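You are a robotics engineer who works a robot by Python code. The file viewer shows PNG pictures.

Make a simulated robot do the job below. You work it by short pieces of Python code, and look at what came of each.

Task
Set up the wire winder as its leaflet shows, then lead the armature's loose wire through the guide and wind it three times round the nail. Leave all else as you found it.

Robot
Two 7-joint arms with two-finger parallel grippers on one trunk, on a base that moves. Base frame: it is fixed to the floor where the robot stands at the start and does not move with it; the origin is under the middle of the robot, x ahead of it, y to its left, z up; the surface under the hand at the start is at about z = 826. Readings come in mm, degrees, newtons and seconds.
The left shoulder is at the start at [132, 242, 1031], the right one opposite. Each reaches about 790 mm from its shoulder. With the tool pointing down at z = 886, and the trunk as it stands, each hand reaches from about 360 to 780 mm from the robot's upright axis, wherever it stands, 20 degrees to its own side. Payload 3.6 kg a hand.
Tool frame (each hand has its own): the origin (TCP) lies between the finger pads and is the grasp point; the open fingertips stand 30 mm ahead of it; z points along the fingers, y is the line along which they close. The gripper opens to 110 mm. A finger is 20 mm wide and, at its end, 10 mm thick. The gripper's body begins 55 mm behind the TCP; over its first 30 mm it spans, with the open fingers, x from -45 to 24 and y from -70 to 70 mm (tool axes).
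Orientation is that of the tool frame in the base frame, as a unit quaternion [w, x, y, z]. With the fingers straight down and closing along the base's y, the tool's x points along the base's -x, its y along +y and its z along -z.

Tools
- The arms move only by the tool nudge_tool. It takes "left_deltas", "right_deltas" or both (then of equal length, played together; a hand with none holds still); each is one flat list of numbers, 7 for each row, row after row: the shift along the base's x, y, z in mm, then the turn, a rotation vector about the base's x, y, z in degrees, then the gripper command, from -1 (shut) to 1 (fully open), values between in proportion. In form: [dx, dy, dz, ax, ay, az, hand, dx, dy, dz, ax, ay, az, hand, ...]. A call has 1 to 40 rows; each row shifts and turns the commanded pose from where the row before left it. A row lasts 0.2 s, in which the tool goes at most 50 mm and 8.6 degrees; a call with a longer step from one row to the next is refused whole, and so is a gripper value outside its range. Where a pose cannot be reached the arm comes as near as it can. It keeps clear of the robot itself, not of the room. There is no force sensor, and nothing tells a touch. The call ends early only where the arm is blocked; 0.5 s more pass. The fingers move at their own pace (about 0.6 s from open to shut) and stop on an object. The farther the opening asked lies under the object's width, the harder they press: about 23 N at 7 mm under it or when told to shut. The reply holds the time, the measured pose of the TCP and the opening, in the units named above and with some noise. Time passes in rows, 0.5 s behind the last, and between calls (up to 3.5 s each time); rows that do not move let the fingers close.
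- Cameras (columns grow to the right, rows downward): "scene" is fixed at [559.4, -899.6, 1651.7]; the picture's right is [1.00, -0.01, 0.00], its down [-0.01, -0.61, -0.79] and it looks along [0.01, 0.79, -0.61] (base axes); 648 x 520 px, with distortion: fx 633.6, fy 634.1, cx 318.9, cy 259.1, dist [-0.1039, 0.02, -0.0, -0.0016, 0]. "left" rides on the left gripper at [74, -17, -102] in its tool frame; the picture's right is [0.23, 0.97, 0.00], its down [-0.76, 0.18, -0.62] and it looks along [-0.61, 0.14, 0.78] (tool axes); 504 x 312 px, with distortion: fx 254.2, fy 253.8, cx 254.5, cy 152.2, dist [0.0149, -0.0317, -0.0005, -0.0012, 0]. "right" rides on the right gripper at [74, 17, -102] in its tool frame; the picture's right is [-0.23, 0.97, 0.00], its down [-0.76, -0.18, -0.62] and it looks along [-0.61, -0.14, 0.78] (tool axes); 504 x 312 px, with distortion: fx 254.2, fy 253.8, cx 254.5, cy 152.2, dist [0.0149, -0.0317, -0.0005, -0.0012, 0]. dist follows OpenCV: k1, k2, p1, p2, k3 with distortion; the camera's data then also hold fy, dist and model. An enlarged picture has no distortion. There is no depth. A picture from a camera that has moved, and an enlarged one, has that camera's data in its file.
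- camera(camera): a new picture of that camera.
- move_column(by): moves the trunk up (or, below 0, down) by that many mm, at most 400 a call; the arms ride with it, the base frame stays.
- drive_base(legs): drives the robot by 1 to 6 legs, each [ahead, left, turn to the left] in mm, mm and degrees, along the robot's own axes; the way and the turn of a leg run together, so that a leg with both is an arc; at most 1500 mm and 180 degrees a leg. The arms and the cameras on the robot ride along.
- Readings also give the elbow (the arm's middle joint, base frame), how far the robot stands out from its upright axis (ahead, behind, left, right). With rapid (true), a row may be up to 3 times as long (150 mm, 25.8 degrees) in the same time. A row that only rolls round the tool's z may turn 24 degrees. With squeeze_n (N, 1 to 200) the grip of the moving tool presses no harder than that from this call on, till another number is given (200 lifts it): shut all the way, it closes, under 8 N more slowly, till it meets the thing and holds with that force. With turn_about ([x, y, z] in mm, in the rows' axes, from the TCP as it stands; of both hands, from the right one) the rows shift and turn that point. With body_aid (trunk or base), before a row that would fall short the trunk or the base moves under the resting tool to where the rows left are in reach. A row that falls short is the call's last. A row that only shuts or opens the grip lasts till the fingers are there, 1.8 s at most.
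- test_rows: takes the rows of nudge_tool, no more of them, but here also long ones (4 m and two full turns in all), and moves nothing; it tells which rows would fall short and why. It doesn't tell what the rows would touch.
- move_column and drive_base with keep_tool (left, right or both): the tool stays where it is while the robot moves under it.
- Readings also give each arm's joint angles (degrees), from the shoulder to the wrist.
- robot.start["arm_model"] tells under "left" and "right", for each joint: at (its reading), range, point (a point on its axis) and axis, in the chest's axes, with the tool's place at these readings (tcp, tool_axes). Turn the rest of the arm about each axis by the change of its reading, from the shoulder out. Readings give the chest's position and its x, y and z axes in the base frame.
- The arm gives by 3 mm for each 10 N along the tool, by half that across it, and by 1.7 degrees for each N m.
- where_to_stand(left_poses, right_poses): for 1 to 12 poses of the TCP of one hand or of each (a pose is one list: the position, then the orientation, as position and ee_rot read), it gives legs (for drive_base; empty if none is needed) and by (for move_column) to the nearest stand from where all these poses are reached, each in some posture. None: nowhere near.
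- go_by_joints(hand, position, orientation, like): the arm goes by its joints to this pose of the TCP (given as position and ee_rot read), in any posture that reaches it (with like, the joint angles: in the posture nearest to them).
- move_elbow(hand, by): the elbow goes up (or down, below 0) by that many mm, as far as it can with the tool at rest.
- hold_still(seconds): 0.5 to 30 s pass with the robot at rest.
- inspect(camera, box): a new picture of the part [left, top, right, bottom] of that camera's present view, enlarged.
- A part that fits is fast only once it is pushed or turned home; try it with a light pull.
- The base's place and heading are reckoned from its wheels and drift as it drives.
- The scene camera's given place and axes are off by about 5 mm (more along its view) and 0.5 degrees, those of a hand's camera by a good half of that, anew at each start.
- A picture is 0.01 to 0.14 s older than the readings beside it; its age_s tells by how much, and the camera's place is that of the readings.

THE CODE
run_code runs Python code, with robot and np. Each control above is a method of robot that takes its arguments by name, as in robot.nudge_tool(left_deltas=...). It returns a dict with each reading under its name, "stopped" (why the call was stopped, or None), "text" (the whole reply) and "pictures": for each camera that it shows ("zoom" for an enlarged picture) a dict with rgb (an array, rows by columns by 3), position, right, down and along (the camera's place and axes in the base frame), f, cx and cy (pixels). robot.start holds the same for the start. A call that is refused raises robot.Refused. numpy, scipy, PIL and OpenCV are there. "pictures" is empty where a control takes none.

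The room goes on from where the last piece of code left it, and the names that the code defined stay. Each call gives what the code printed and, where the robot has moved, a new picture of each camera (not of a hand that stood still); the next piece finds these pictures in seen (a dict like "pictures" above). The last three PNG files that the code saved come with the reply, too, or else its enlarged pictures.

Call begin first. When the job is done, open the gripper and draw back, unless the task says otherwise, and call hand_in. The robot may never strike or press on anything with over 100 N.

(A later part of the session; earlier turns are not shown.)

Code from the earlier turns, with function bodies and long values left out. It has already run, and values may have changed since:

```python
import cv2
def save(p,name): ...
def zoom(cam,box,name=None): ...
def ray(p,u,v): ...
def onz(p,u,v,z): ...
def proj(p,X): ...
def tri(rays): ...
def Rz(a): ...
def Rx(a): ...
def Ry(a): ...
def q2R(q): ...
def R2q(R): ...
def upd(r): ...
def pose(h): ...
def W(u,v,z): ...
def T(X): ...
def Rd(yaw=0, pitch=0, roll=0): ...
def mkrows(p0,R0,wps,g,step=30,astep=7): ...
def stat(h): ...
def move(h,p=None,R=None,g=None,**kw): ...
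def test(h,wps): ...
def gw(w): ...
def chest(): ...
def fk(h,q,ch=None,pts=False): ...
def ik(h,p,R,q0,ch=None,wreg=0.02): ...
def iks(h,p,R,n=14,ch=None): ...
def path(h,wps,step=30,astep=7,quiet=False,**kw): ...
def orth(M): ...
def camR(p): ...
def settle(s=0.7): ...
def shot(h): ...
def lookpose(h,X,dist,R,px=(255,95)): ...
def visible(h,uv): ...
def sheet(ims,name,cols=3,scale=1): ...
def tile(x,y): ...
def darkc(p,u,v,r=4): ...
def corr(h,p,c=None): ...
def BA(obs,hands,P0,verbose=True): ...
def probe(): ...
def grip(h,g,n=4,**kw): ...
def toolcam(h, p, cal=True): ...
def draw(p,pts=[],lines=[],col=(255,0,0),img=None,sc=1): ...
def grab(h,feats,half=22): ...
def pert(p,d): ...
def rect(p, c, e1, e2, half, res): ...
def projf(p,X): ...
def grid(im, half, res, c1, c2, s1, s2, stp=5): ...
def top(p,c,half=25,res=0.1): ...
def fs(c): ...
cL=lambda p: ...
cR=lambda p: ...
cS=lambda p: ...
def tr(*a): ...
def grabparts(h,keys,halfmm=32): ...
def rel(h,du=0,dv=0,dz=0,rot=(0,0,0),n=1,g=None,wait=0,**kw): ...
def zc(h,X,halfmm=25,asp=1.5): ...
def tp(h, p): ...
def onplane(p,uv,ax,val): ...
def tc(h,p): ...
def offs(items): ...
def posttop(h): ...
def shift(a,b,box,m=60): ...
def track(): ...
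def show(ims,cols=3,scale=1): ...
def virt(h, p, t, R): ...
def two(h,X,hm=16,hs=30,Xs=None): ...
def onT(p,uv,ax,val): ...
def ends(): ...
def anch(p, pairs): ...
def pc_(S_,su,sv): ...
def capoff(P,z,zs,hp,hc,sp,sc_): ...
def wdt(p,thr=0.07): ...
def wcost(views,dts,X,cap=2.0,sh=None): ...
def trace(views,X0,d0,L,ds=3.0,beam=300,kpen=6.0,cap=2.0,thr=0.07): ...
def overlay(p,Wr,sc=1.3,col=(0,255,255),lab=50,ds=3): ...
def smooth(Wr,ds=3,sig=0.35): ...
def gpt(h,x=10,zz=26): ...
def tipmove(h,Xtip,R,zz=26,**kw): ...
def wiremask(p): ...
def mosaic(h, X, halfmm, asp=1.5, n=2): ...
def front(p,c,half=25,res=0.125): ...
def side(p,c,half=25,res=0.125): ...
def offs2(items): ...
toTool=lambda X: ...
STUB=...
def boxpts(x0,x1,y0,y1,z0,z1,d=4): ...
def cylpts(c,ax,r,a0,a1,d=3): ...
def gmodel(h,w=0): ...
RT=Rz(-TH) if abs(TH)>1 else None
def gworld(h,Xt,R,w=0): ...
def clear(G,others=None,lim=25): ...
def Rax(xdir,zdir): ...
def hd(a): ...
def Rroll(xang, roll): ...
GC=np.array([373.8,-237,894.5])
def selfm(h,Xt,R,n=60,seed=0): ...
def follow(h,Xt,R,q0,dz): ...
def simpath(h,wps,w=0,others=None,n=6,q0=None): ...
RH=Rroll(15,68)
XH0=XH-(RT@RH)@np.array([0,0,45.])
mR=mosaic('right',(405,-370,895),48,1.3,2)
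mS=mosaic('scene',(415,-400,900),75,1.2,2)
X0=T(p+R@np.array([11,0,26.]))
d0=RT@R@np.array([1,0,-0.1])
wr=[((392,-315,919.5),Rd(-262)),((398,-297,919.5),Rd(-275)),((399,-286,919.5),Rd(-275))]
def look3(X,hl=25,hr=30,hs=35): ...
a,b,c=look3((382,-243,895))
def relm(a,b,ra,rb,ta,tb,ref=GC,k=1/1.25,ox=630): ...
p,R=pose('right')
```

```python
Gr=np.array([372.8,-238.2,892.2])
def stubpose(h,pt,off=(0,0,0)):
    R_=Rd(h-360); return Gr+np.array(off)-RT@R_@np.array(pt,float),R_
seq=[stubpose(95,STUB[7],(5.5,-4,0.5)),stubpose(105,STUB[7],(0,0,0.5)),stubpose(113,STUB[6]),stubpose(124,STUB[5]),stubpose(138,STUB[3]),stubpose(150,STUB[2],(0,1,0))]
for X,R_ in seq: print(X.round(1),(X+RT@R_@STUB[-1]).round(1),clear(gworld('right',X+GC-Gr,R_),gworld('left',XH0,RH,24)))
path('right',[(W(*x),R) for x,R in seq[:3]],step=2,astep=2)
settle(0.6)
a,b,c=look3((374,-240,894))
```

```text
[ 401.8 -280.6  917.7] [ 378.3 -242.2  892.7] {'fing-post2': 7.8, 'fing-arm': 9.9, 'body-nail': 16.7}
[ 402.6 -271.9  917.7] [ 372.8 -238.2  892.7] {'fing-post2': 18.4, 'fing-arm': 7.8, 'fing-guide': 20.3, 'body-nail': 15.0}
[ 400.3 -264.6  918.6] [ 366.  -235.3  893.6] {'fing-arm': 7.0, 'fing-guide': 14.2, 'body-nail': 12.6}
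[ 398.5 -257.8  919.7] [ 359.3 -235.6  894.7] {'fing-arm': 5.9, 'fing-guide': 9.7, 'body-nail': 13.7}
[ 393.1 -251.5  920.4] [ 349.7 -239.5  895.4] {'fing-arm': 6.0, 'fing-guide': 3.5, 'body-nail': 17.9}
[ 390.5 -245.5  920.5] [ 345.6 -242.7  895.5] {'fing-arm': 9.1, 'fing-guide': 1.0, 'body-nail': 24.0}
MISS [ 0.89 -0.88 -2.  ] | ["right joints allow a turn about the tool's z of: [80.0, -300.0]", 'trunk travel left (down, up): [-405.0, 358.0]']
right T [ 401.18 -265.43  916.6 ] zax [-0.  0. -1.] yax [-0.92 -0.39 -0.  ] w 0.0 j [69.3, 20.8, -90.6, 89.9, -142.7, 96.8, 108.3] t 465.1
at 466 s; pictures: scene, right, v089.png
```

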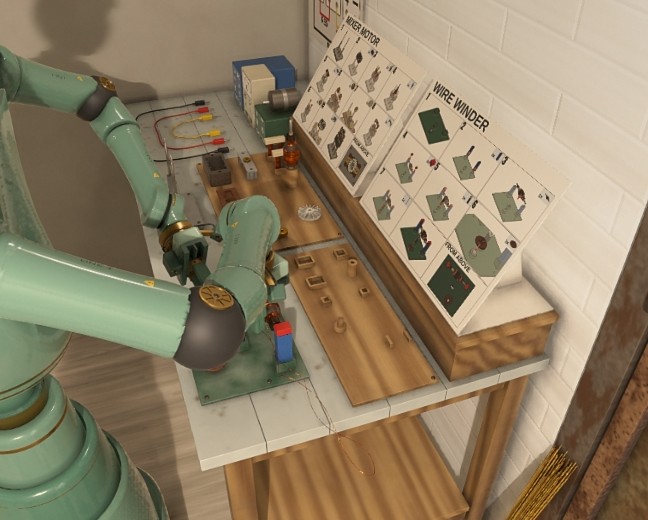

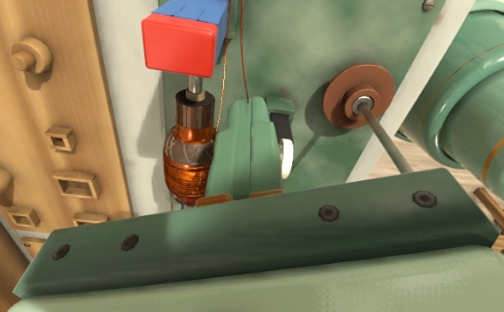

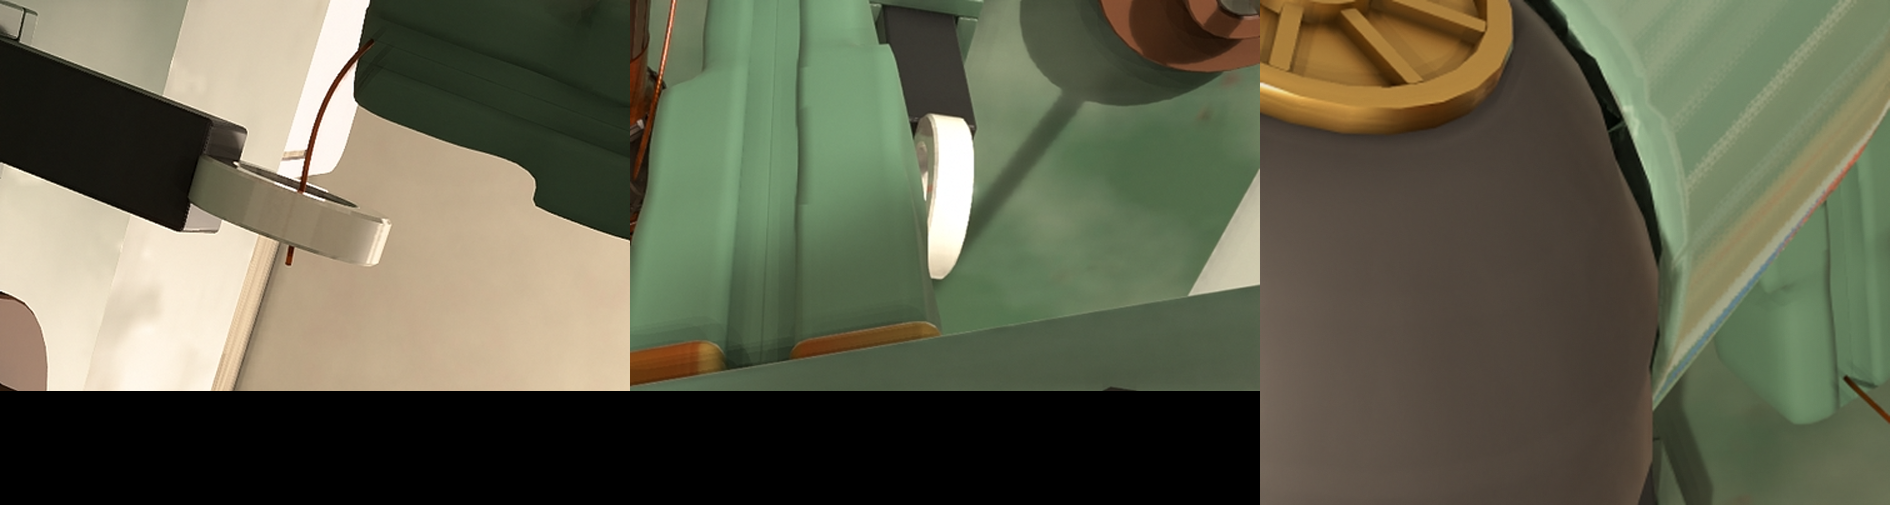

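```python
path('right',[(W(*x),R) for x,R in seq[3:5]],step=2,astep=2)
settle(0.6)
def look2(X,hl=28,hr=40):
    a=zc('left',X,hl,1.6); b=zc('right',X,hr,1.6)
    show([cv2.resize(a['rgb'],None,fx=1.85,fy=1.85,interpolation=cv2.INTER_CUBIC),cv2.resize(b['rgb'],None,fx=1.85,fy=1.85,interpolation=cv2.INTER_CUBIC)],2)
    return a,b
a,b=look2((372,-240,894))
```

```text
right T [ 393.87 -251.45  920.4 ] zax [ 0. -0. -1.] yax [-0.67 -0.74  0.  ] w 0.0 j [72.6, 18.9, -95.3, 90.4, -139.0, 93.9, 88.1] t 468.6
at 469 s; pictures: scene, right, v090.png
```

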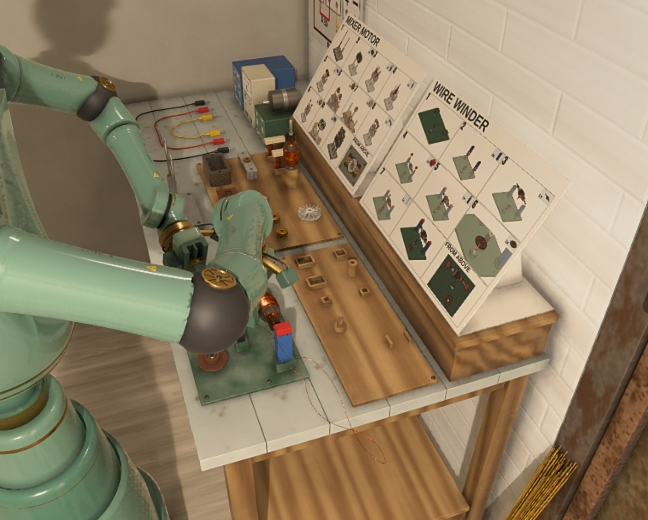

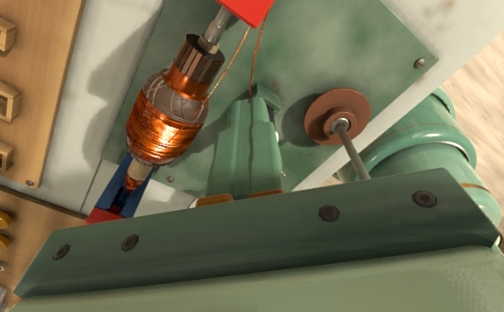

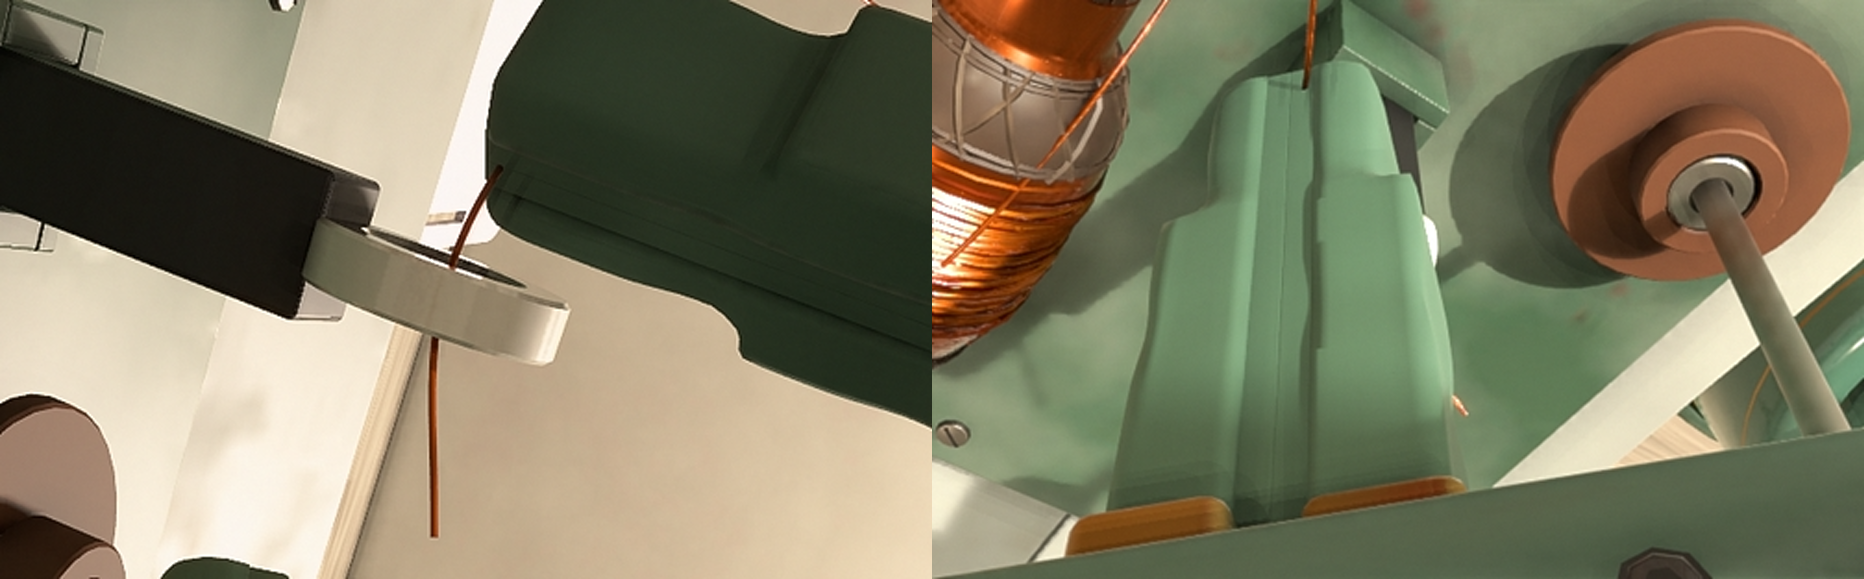

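```python
Xr=np.array([391.5,-247.0,918.5]); Rr_=Rd(147-360)
print(clear(gworld('right',Xr+GC-Gr,Rr_)))
path('right',[(W(*Xr),Rr_)],step=1.5,astep=2)
settle(0.6)
a,b=look2((368,-240,896))
c=zc('scene',(415,-290,900),50,1.25); d=corr('right',zoom('right',[150,0,330,112]))
show([cv2.resize(c['rgb'],None,fx=1.3,fy=1.3),cv2.resize(d['rgb'],None,fx=1.85,fy=1.85)],2)
```

```text
{'fing-arm': 7.8, 'fing-guide': 1.7, 'body-nail': 22.3}
right T [ 390.19 -247.99  917.6 ] zax [ 0.    0.01 -1.  ] yax [-0.55 -0.84 -0.01] w 0.0 j [73.3, 18.5, -96.7, 90.7, -137.7, 92.1, 80.9] t 470.8
at 471 s; pictures: scene, right, v091.png, v092.png
```

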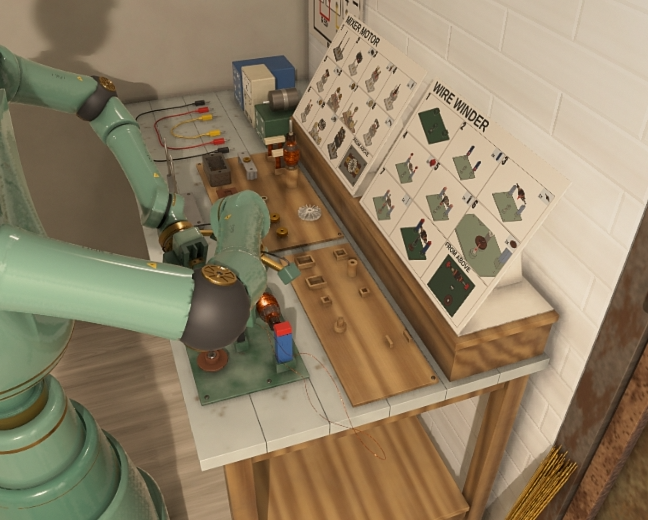

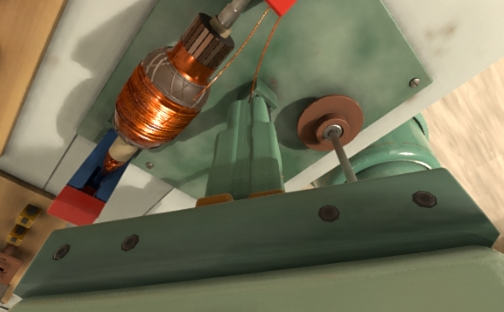

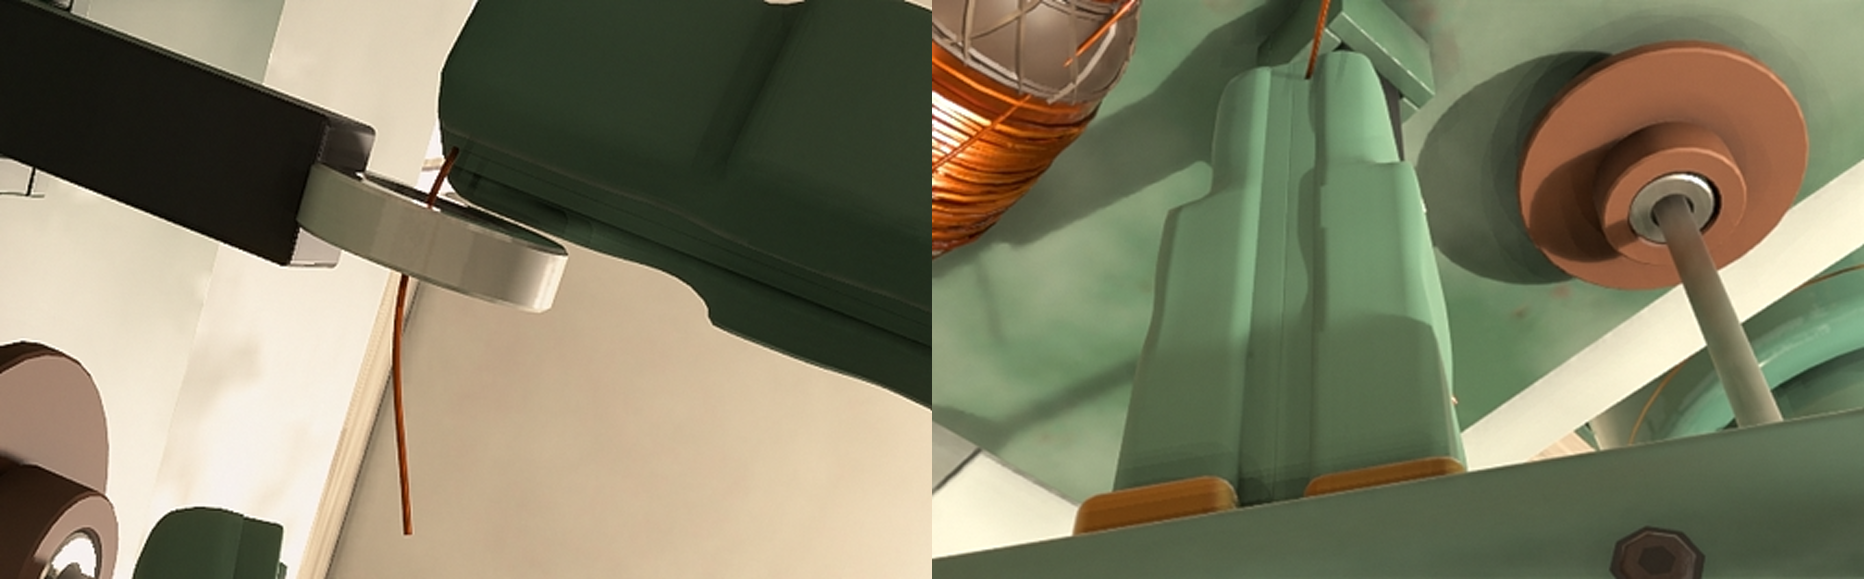

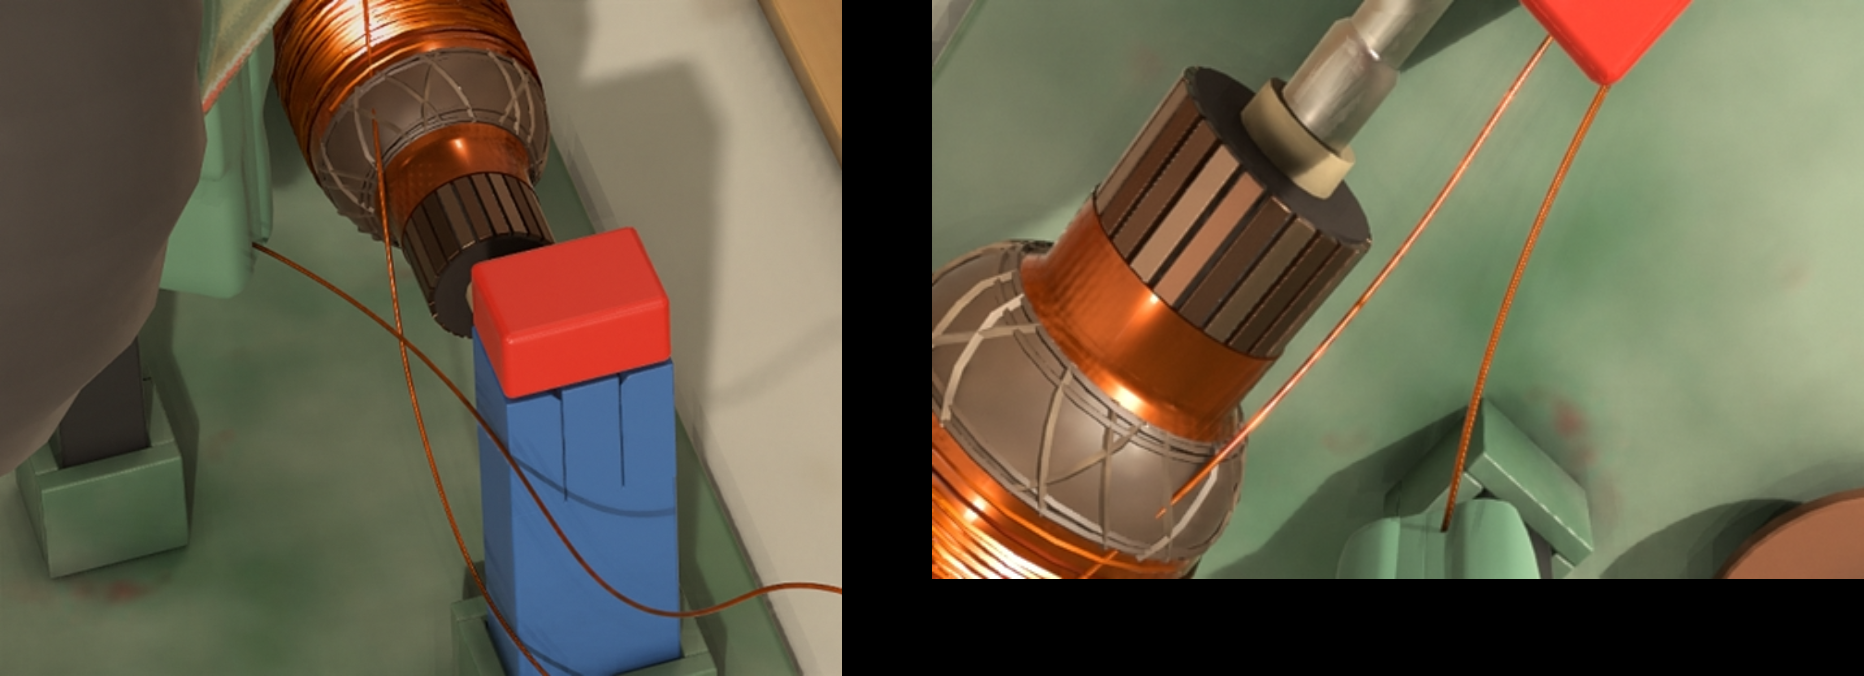

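```python
k=1/1.85
# ring centre in left picture: rear face centre (447,213), front offset -> mid
pl,Rl=tp('left',a)
A=anch(a,[(GC,(436*k,246*k))])
pr,Rr=tp('right',b)
print('tipR model',T(pr+Rr@STUB[-1])+GC-Gr)
print('abs',tr((a,(407*k,533*k)),(b,(521*k,400*k))))
for v in (-237,-241,-244): print(v,'ring',onT(a,(436*k,246*k),1,v).round(1),'tip',onT(a,(407*k,533*k),1,v).round(1),'mid',onT(a,(396*k,350*k),1,v).round(1))
print(T(pl))
# averaged ring position seen from the left hand
rs=[]
for i in range(4):
    robot.hold_still(seconds=0.5); aa=zc('left',(368,-240,896),28,1.6); rs.append(aa)
show([x['rgb'] for x in rs],2)
for aa in rs: print(proj(aa,W(*GC)).round(1),T(tp('left',aa)[0]).round(1))
```

```text
tipR model [ 347.82 -240.64  895.25]
abs (array([ 347.22, -231.86,  898.85]), array([1.86, 1.86]))
-237 ring [ 371.  -237.   892.5] tip [ 344.5 -237.   898.6] mid [ 360.7 -237.   891.8]
-241 ring [ 370.7 -241.   891.2] tip [ 343.6 -241.   897.5] mid [ 360.1 -241.   890.5]
-244 ring [ 370.4 -244.   890.3] tip [ 342.9 -244.   896.7] mid [ 359.7 -244.   889.6]
[ 335.65 -178.22  922.88]
[[251.9 121.4]] [ 335.7 -178.1  922.8]
[[251.2 120.9]] [ 335.7 -178.2  922.9]
[[251.3 121.2]] [ 335.7 -178.1  922.9]
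[[251.2 120.9]] [ 335.7 -178.2  922.9]
at 474 s; pictures: scene, v093.png
```

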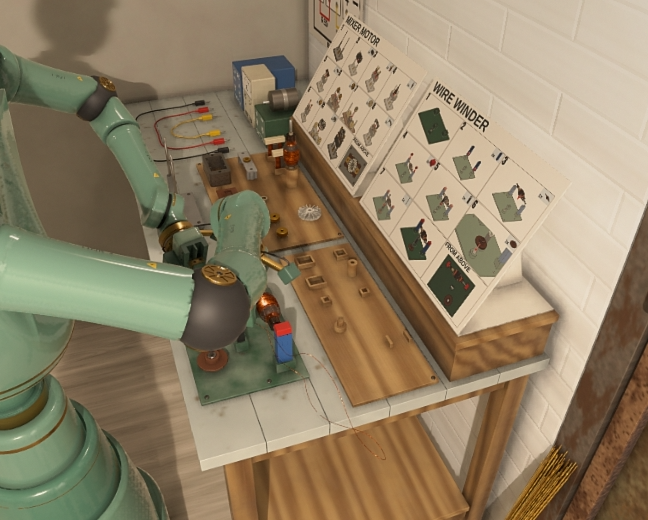

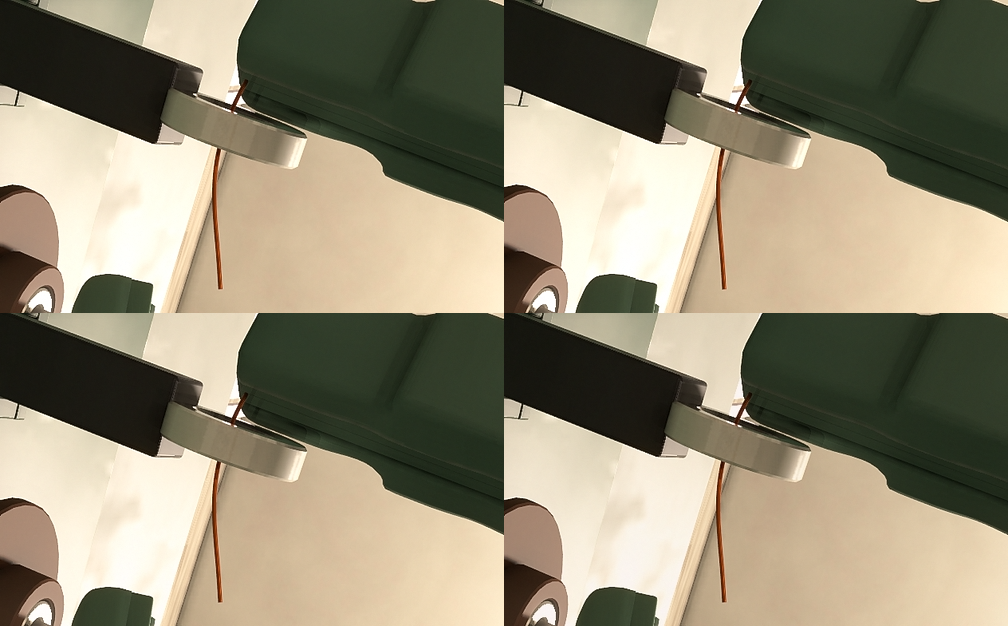

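```python
Gr=np.array([372.6,-237.6,892.0])
WG=np.array([352.5,-239.7,893.6])
XH=WG-(RT@RH)@np.array([0,0,22.5])
Gright=gworld('right',Xr+GC-Gr,Rr_)
print(XH,clear(gworld('left',XH+GC-Gr,RH,16),Gright))
X1=XH-(RT@RH)@np.array([0,0,16.])
path('left',[(W(*X1),RH,gw(16))],step=5)
settle(0.7)
a1=zc('left',(358,-238,894),24,1.6)
pl,Rl=tp('left',a1); print(T(pl)-X1)
im=draw(a1,pts=[pl+Rl@np.array([x,0,22.5+16]) for x in (-10,0,10)],sc=2.2)
show([im],1)
```

```text
[ 347.1  -219.55  902.03] {'fing-guide': 4.0, 'fing-o_fing': 9.5, 'body-o_body': 22.4, 'cam-post1': 18.7}
left T [ 342.54 -204.42  907.7 ] zax [ 0.24 -0.9  -0.37] yax [ 0.1  -0.36  0.93] w 15.6 j [54.2, 36.7, -100.4, 100.2, 72.8, 3.5, -114.9] t 475.4
[-1.94  2.18 -0.74]
at 476 s; pictures: scene, left, v094.png
```

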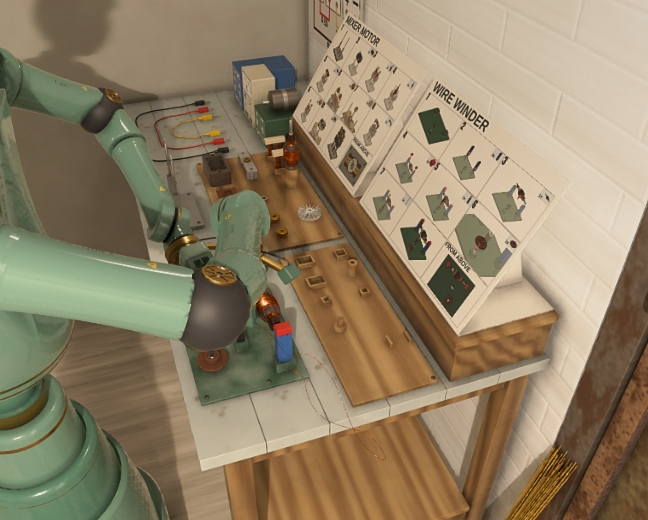

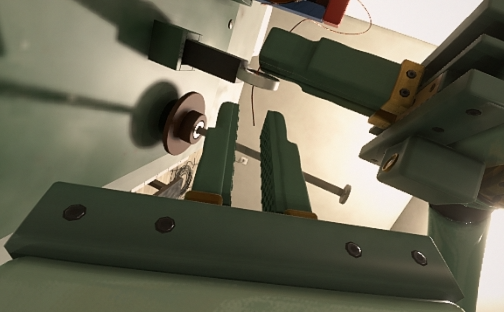

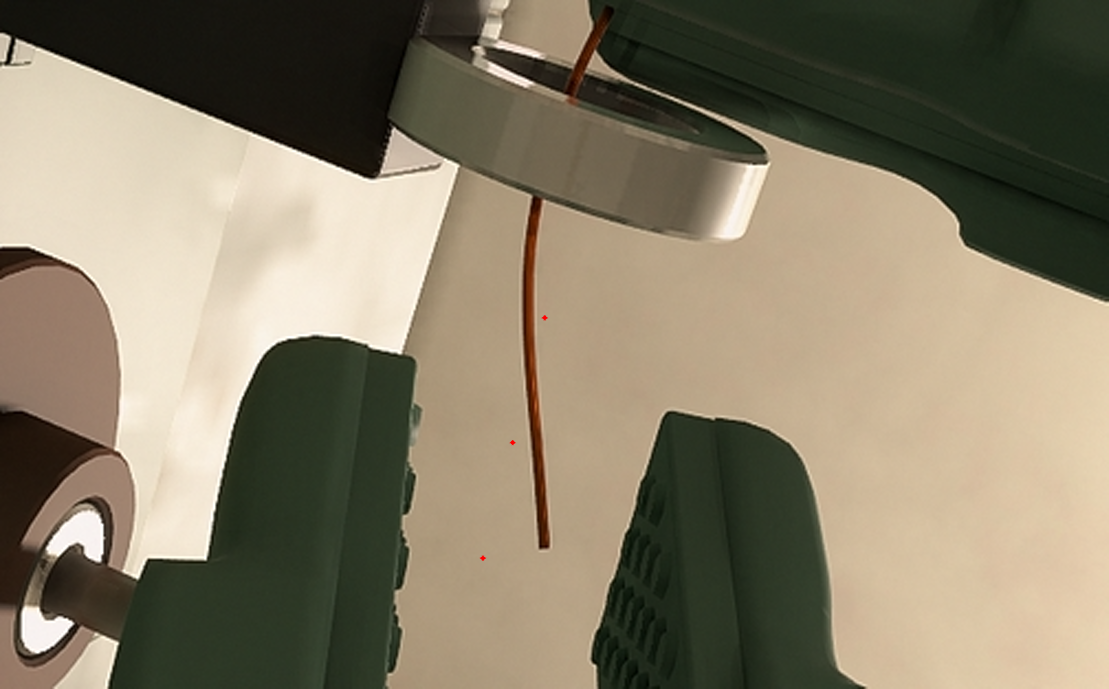

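```python
k2=1/2.2
A=anch(a,[(Gr+np.array([3.25,0,0]),(447*k,213*k))]); A1=anch(a1,[(Gr+np.array([3.25,0,0]),(592*k2,92*k2))])
print(tr((A,(407*k,533*k)),(A1,(544*k2,547*k2))))
print(tr((a,(447*k,213*k)),(a1,(592*k2,92*k2))))
path('left',[(W(*XH),RH)],step=3)
settle(0.7)
a2=zc('left',(358,-238,894),22,1.6)
pl,Rl=tp('left',a2); print(T(pl)-XH)
im=draw(a2,pts=[pl+Rl@np.array([x,0,22.5]) for x in (-10,0,10)],sc=2.2)
b2=corr('right',zoom('right',[240,120,360,195]))
show([im,cv2.resize(b2['rgb'],None,fx=1.5,fy=1.5)],2)
```

```text
(array([ 349.54, -224.03,  901.87]), array([0.11, 0.11]))
(array([ 371.88, -267.68,  882.9 ]), array([0.2, 0.2]))
MISS [ 1.66 -0.49  1.57] | ["left joints allow a turn about the tool's z of: [290.0, -300.0]", 'trunk travel left (down, up): [-405.0, 358.0]']
left T [ 348.77 -220.03  903.6 ] zax [ 0.24 -0.9  -0.38] yax [ 0.09 -0.36  0.93] w 15.6 j [54.5, 33.4, -100.7, 97.1, 72.6, 3.3, -114.0] t 477.6
[-1.25  1.14  0.97]
at 478 s; pictures: scene, left, v095.png
```

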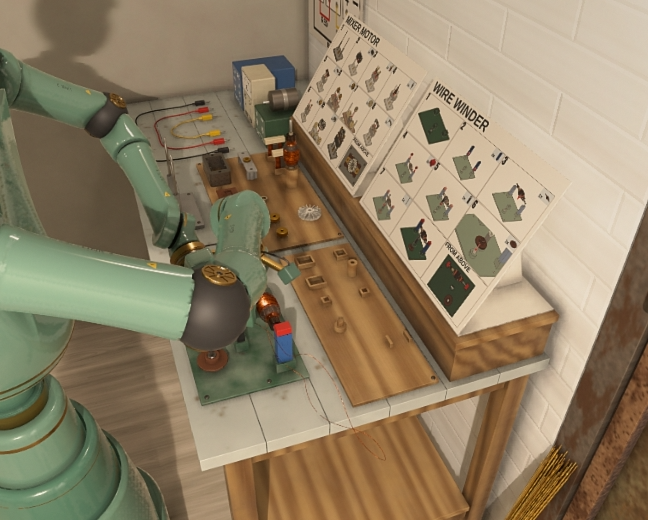

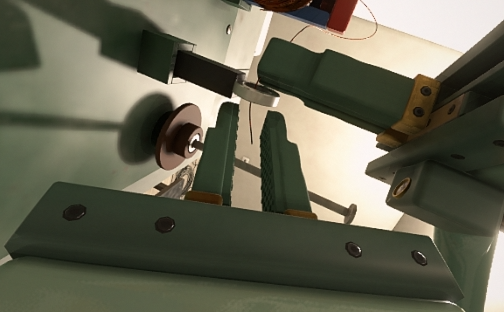

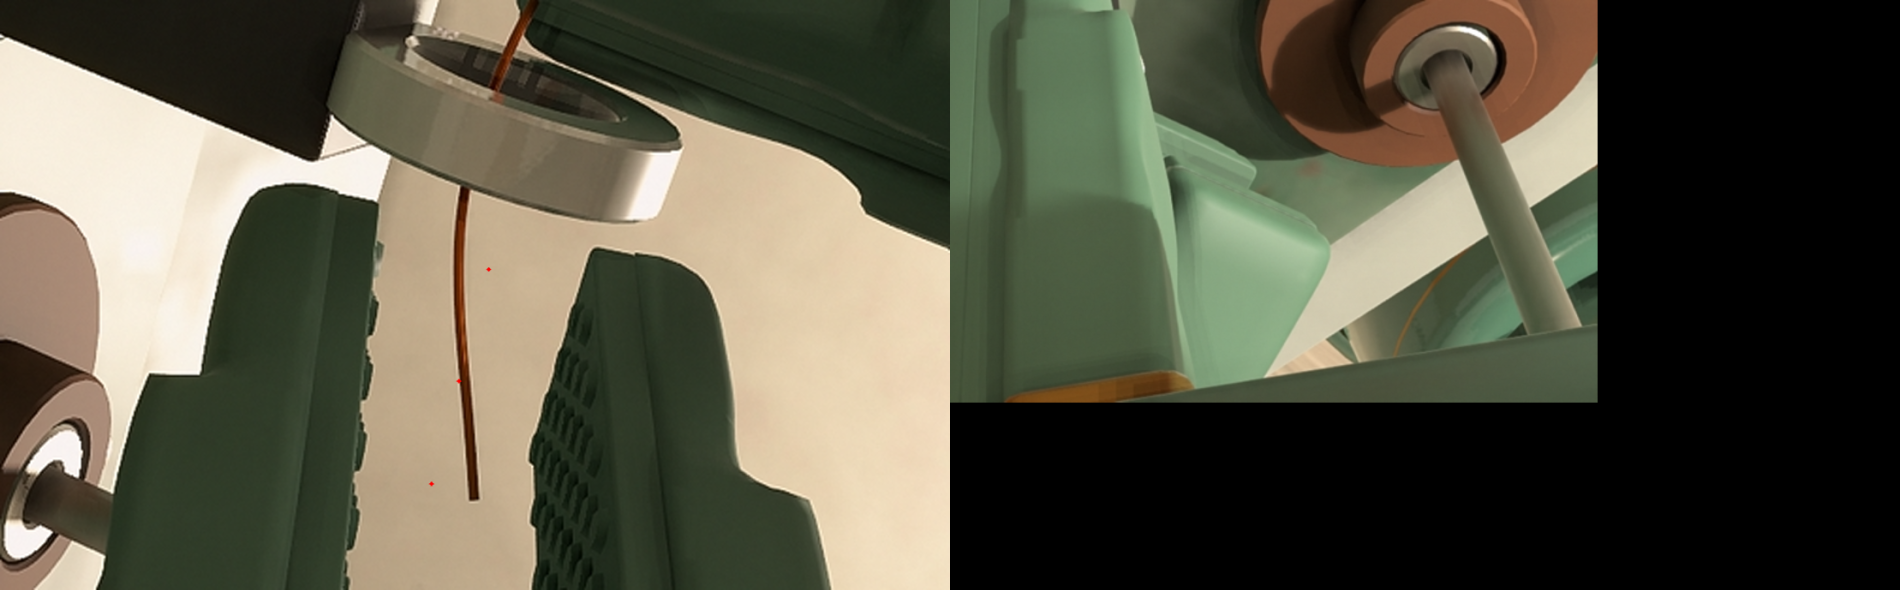

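```python
grip('left',gw(6),3); grip('left',-1,4); settle(0.5)
stat('left')
a2=zc('left',(360,-238,894),16,1.6)
pl,Rl=tp('left',a2)
im=draw(a2,pts=[pl+Rl@np.array([10,0,z]) for z in (15,20,25,30)],sc=2.2)
b2=corr('right',zoom('right',[240,120,360,195]))
show([im,cv2.resize(b2['rgb'],None,fx=1.5,fy=1.5)],2)
```

```text
left T [ 346.99 -220.28  903.8 ] zax [ 0.24 -0.9  -0.38] yax [ 0.1  -0.37  0.93] w 0.0 j [54.5, 33.4, -100.7, 97.1, 72.6, 3.3, -114.0] t 481.0
at 481 s; pictures: scene, left, v096.png
```

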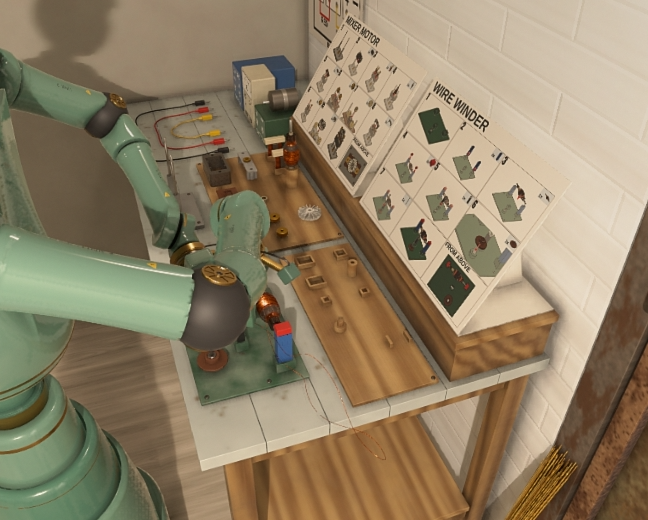

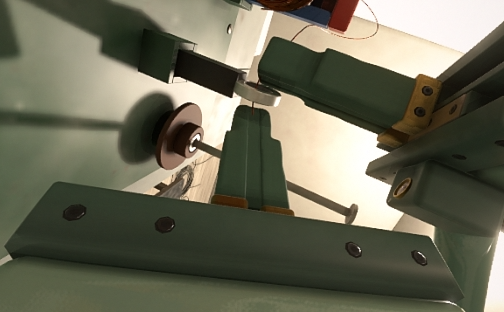

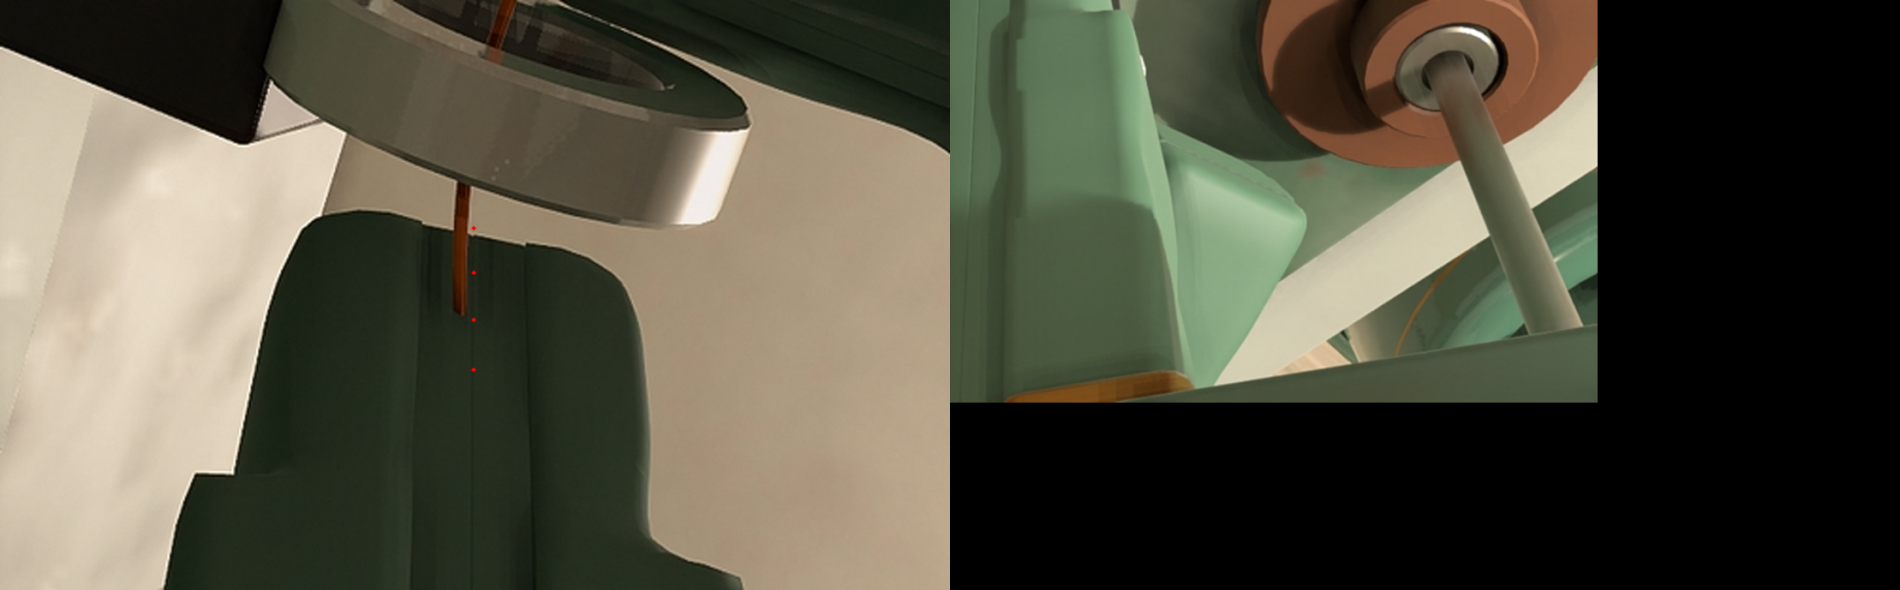

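```python
grip('right',gw(5),4); stat('right')
a2=zc('left',(375,-238,894),22,1.6)
rel('right',du=2,dv=-1,dz=6,n=2)
rel('right',du=2,dv=-4,dz=34,n=5)
settle(0.5); stat('right')
a3=zc('left',(375,-238,894),30,1.6); b3=zc('right',(385,-255,894),45,1.6)
show([a2,a3,b3],3,1.2)
```

```text
right T [ 391.02 -245.53  918.7 ] zax [ 0.    0.01 -1.  ] yax [-0.55 -0.84 -0.01] w 4.3 j [73.2, 18.4, -96.7, 90.7, -137.9, 92.2, 81.0] t 482.2
right T [ 393.46 -251.42  955.  ] zax [-0.01  0.01 -1.  ] yax [-0.55 -0.84 -0.  ] w 4.3 j [77.3, 20.2, -95.3, 94.3, -135.3, 95.9, 80.0] t 485.0
at 486 s; pictures: scene, right, v097.png
```

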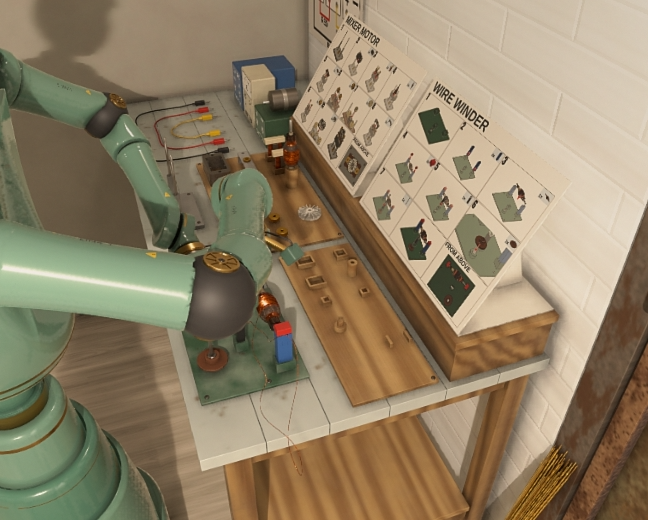

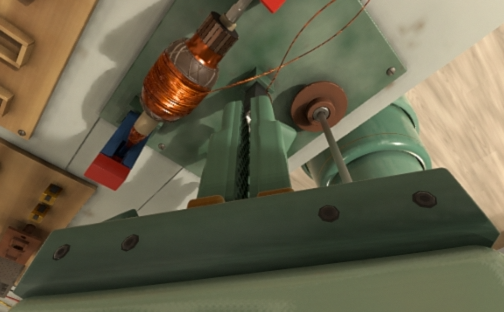

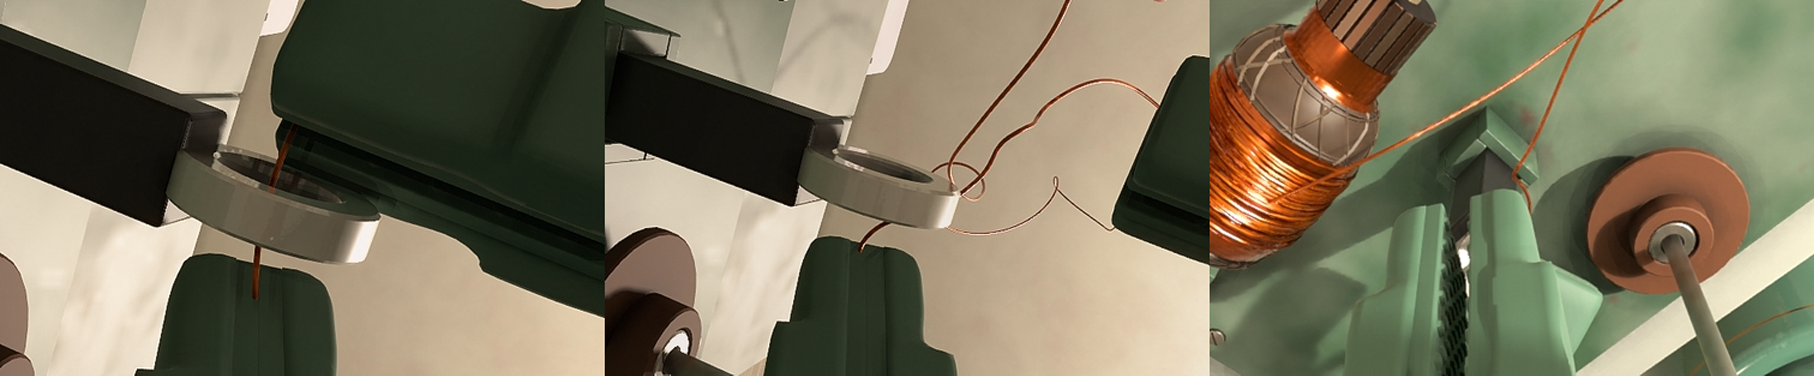

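```python
a3=zc('left',(374,-238,898),20,1.6); 
a4=zc('left',(385,-260,905),45,1.6)
show([cv2.resize(a3['rgb'],None,fx=1.85,fy=1.85,interpolation=cv2.INTER_CUBIC),cv2.resize(a4['rgb'],None,fx=1.85,fy=1.85,interpolation=cv2.INTER_CUBIC)],2)
b3=corr('right',zoom('right',[205,40,335,150]))
c3=zc('scene',(385,-270,895),60,1.25)
show([cv2.resize(b3['rgb'],None,fx=1.85,fy=1.85,interpolation=cv2.INTER_CUBIC),cv2.resize(c3['rgb'],None,fx=1.4,fy=1.4,interpolation=cv2.INTER_CUBIC)],2)
```

```text
at 490 s; pictures: v098.png, v099.png
```

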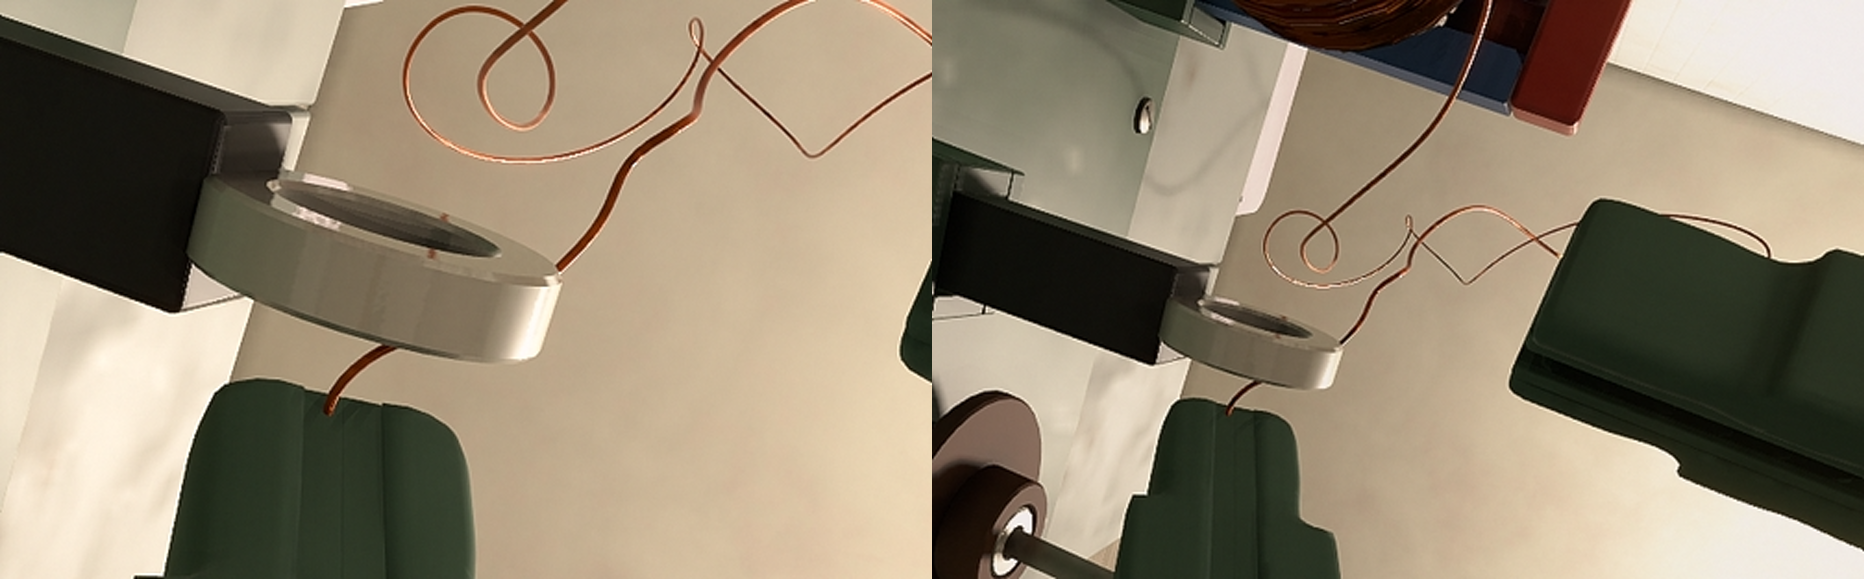

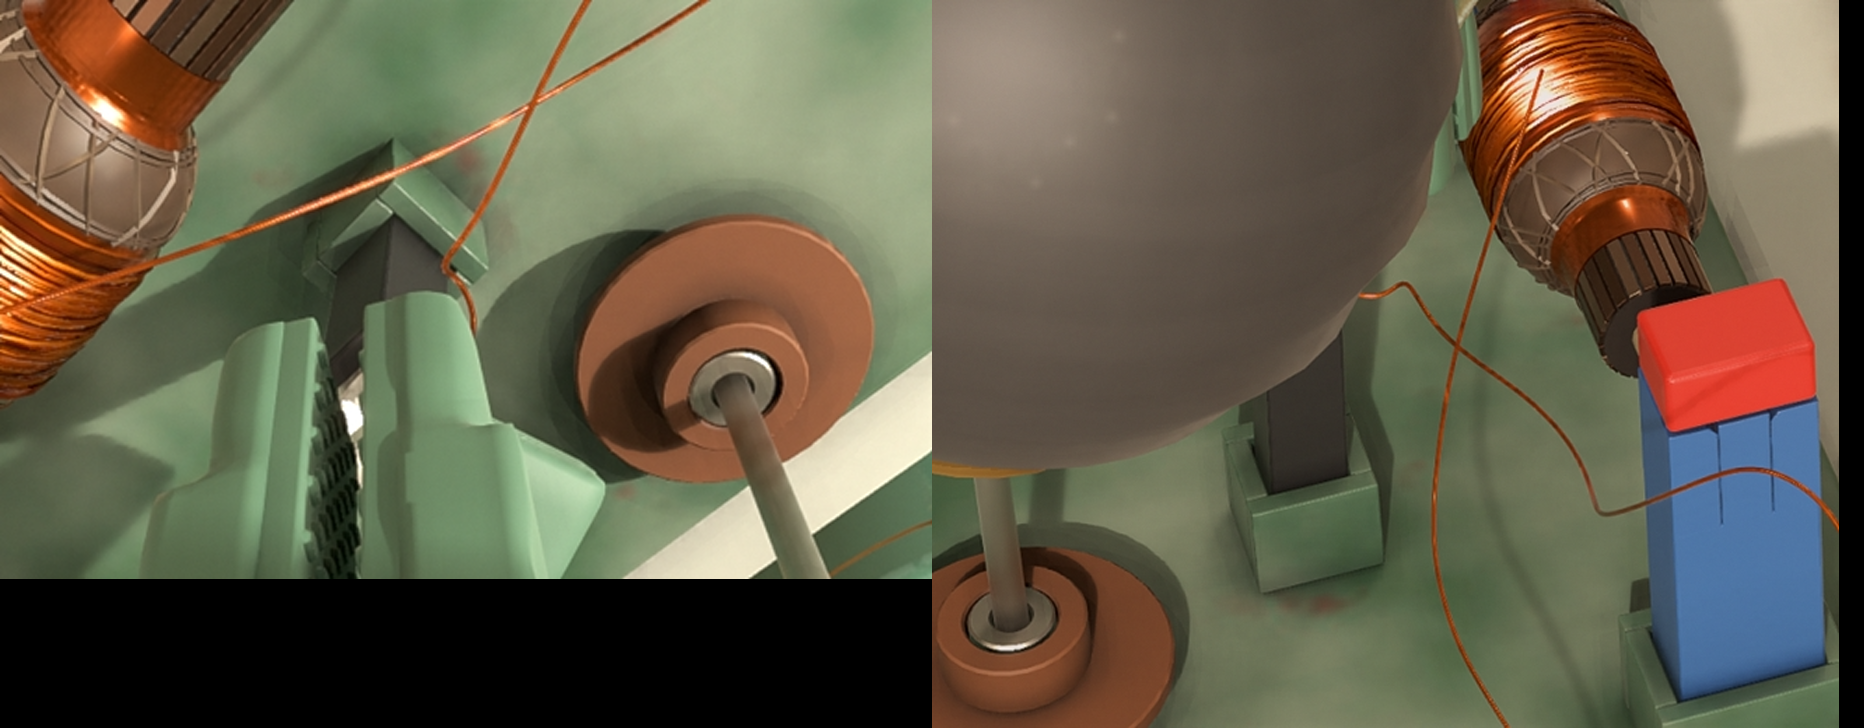

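```python
wr=[((396,-262,985),Rd(-225)),((392,-285,990),Rd(-262))]
simpath('right',wr,60,gworld('left',XH,RH,0))
path('right',[(W(*wr[0][0]),wr[0][1]),(W(*wr[1][0]),wr[1][1],gw(70))],step=12,astep=5)
r=robot.move_elbow(hand='right',by=60); upd(r)
settle(2)
mR=mosaic('right',(378,-255,900),40,1.5,2); mL=mosaic('left',(378,-250,905),32,1.5,2); mS=mosaic('scene',(380,-270,900),60,1.25,2)
show([mR,mL],2); show([mS],1)
```

```text
[ 396 -262  985] [  90.   21. -107.   97. -121.   86.   97.] 0.0 el [ 309. -523. 1264.] wr [ 396. -262. 1175.]
[ 392 -285  990] [  87.   26. -102.  101. -126.   92.  131.] 0.0 el [ 298. -550. 1250.] wr [ 392. -285. 1180.]
{'fing-arm': 22.9}
MISS [ 0.54 -1.27  1.9 ] | ["right joints allow a turn about the tool's z of: [60.0, -310.0]", 'trunk travel left (down, up): [-405.0, 358.0]']
right T [ 392.54 -286.27  991.9 ] zax [-0.   -0.01 -1.  ] yax [-0.99 -0.14  0.  ] w 70.0 j [75.6, 26.5, -86.9, 100.9, -141.4, 107.3, 121.4] t 492.6
at 496 s; pictures: scene, right, v100.png, v101.png
```

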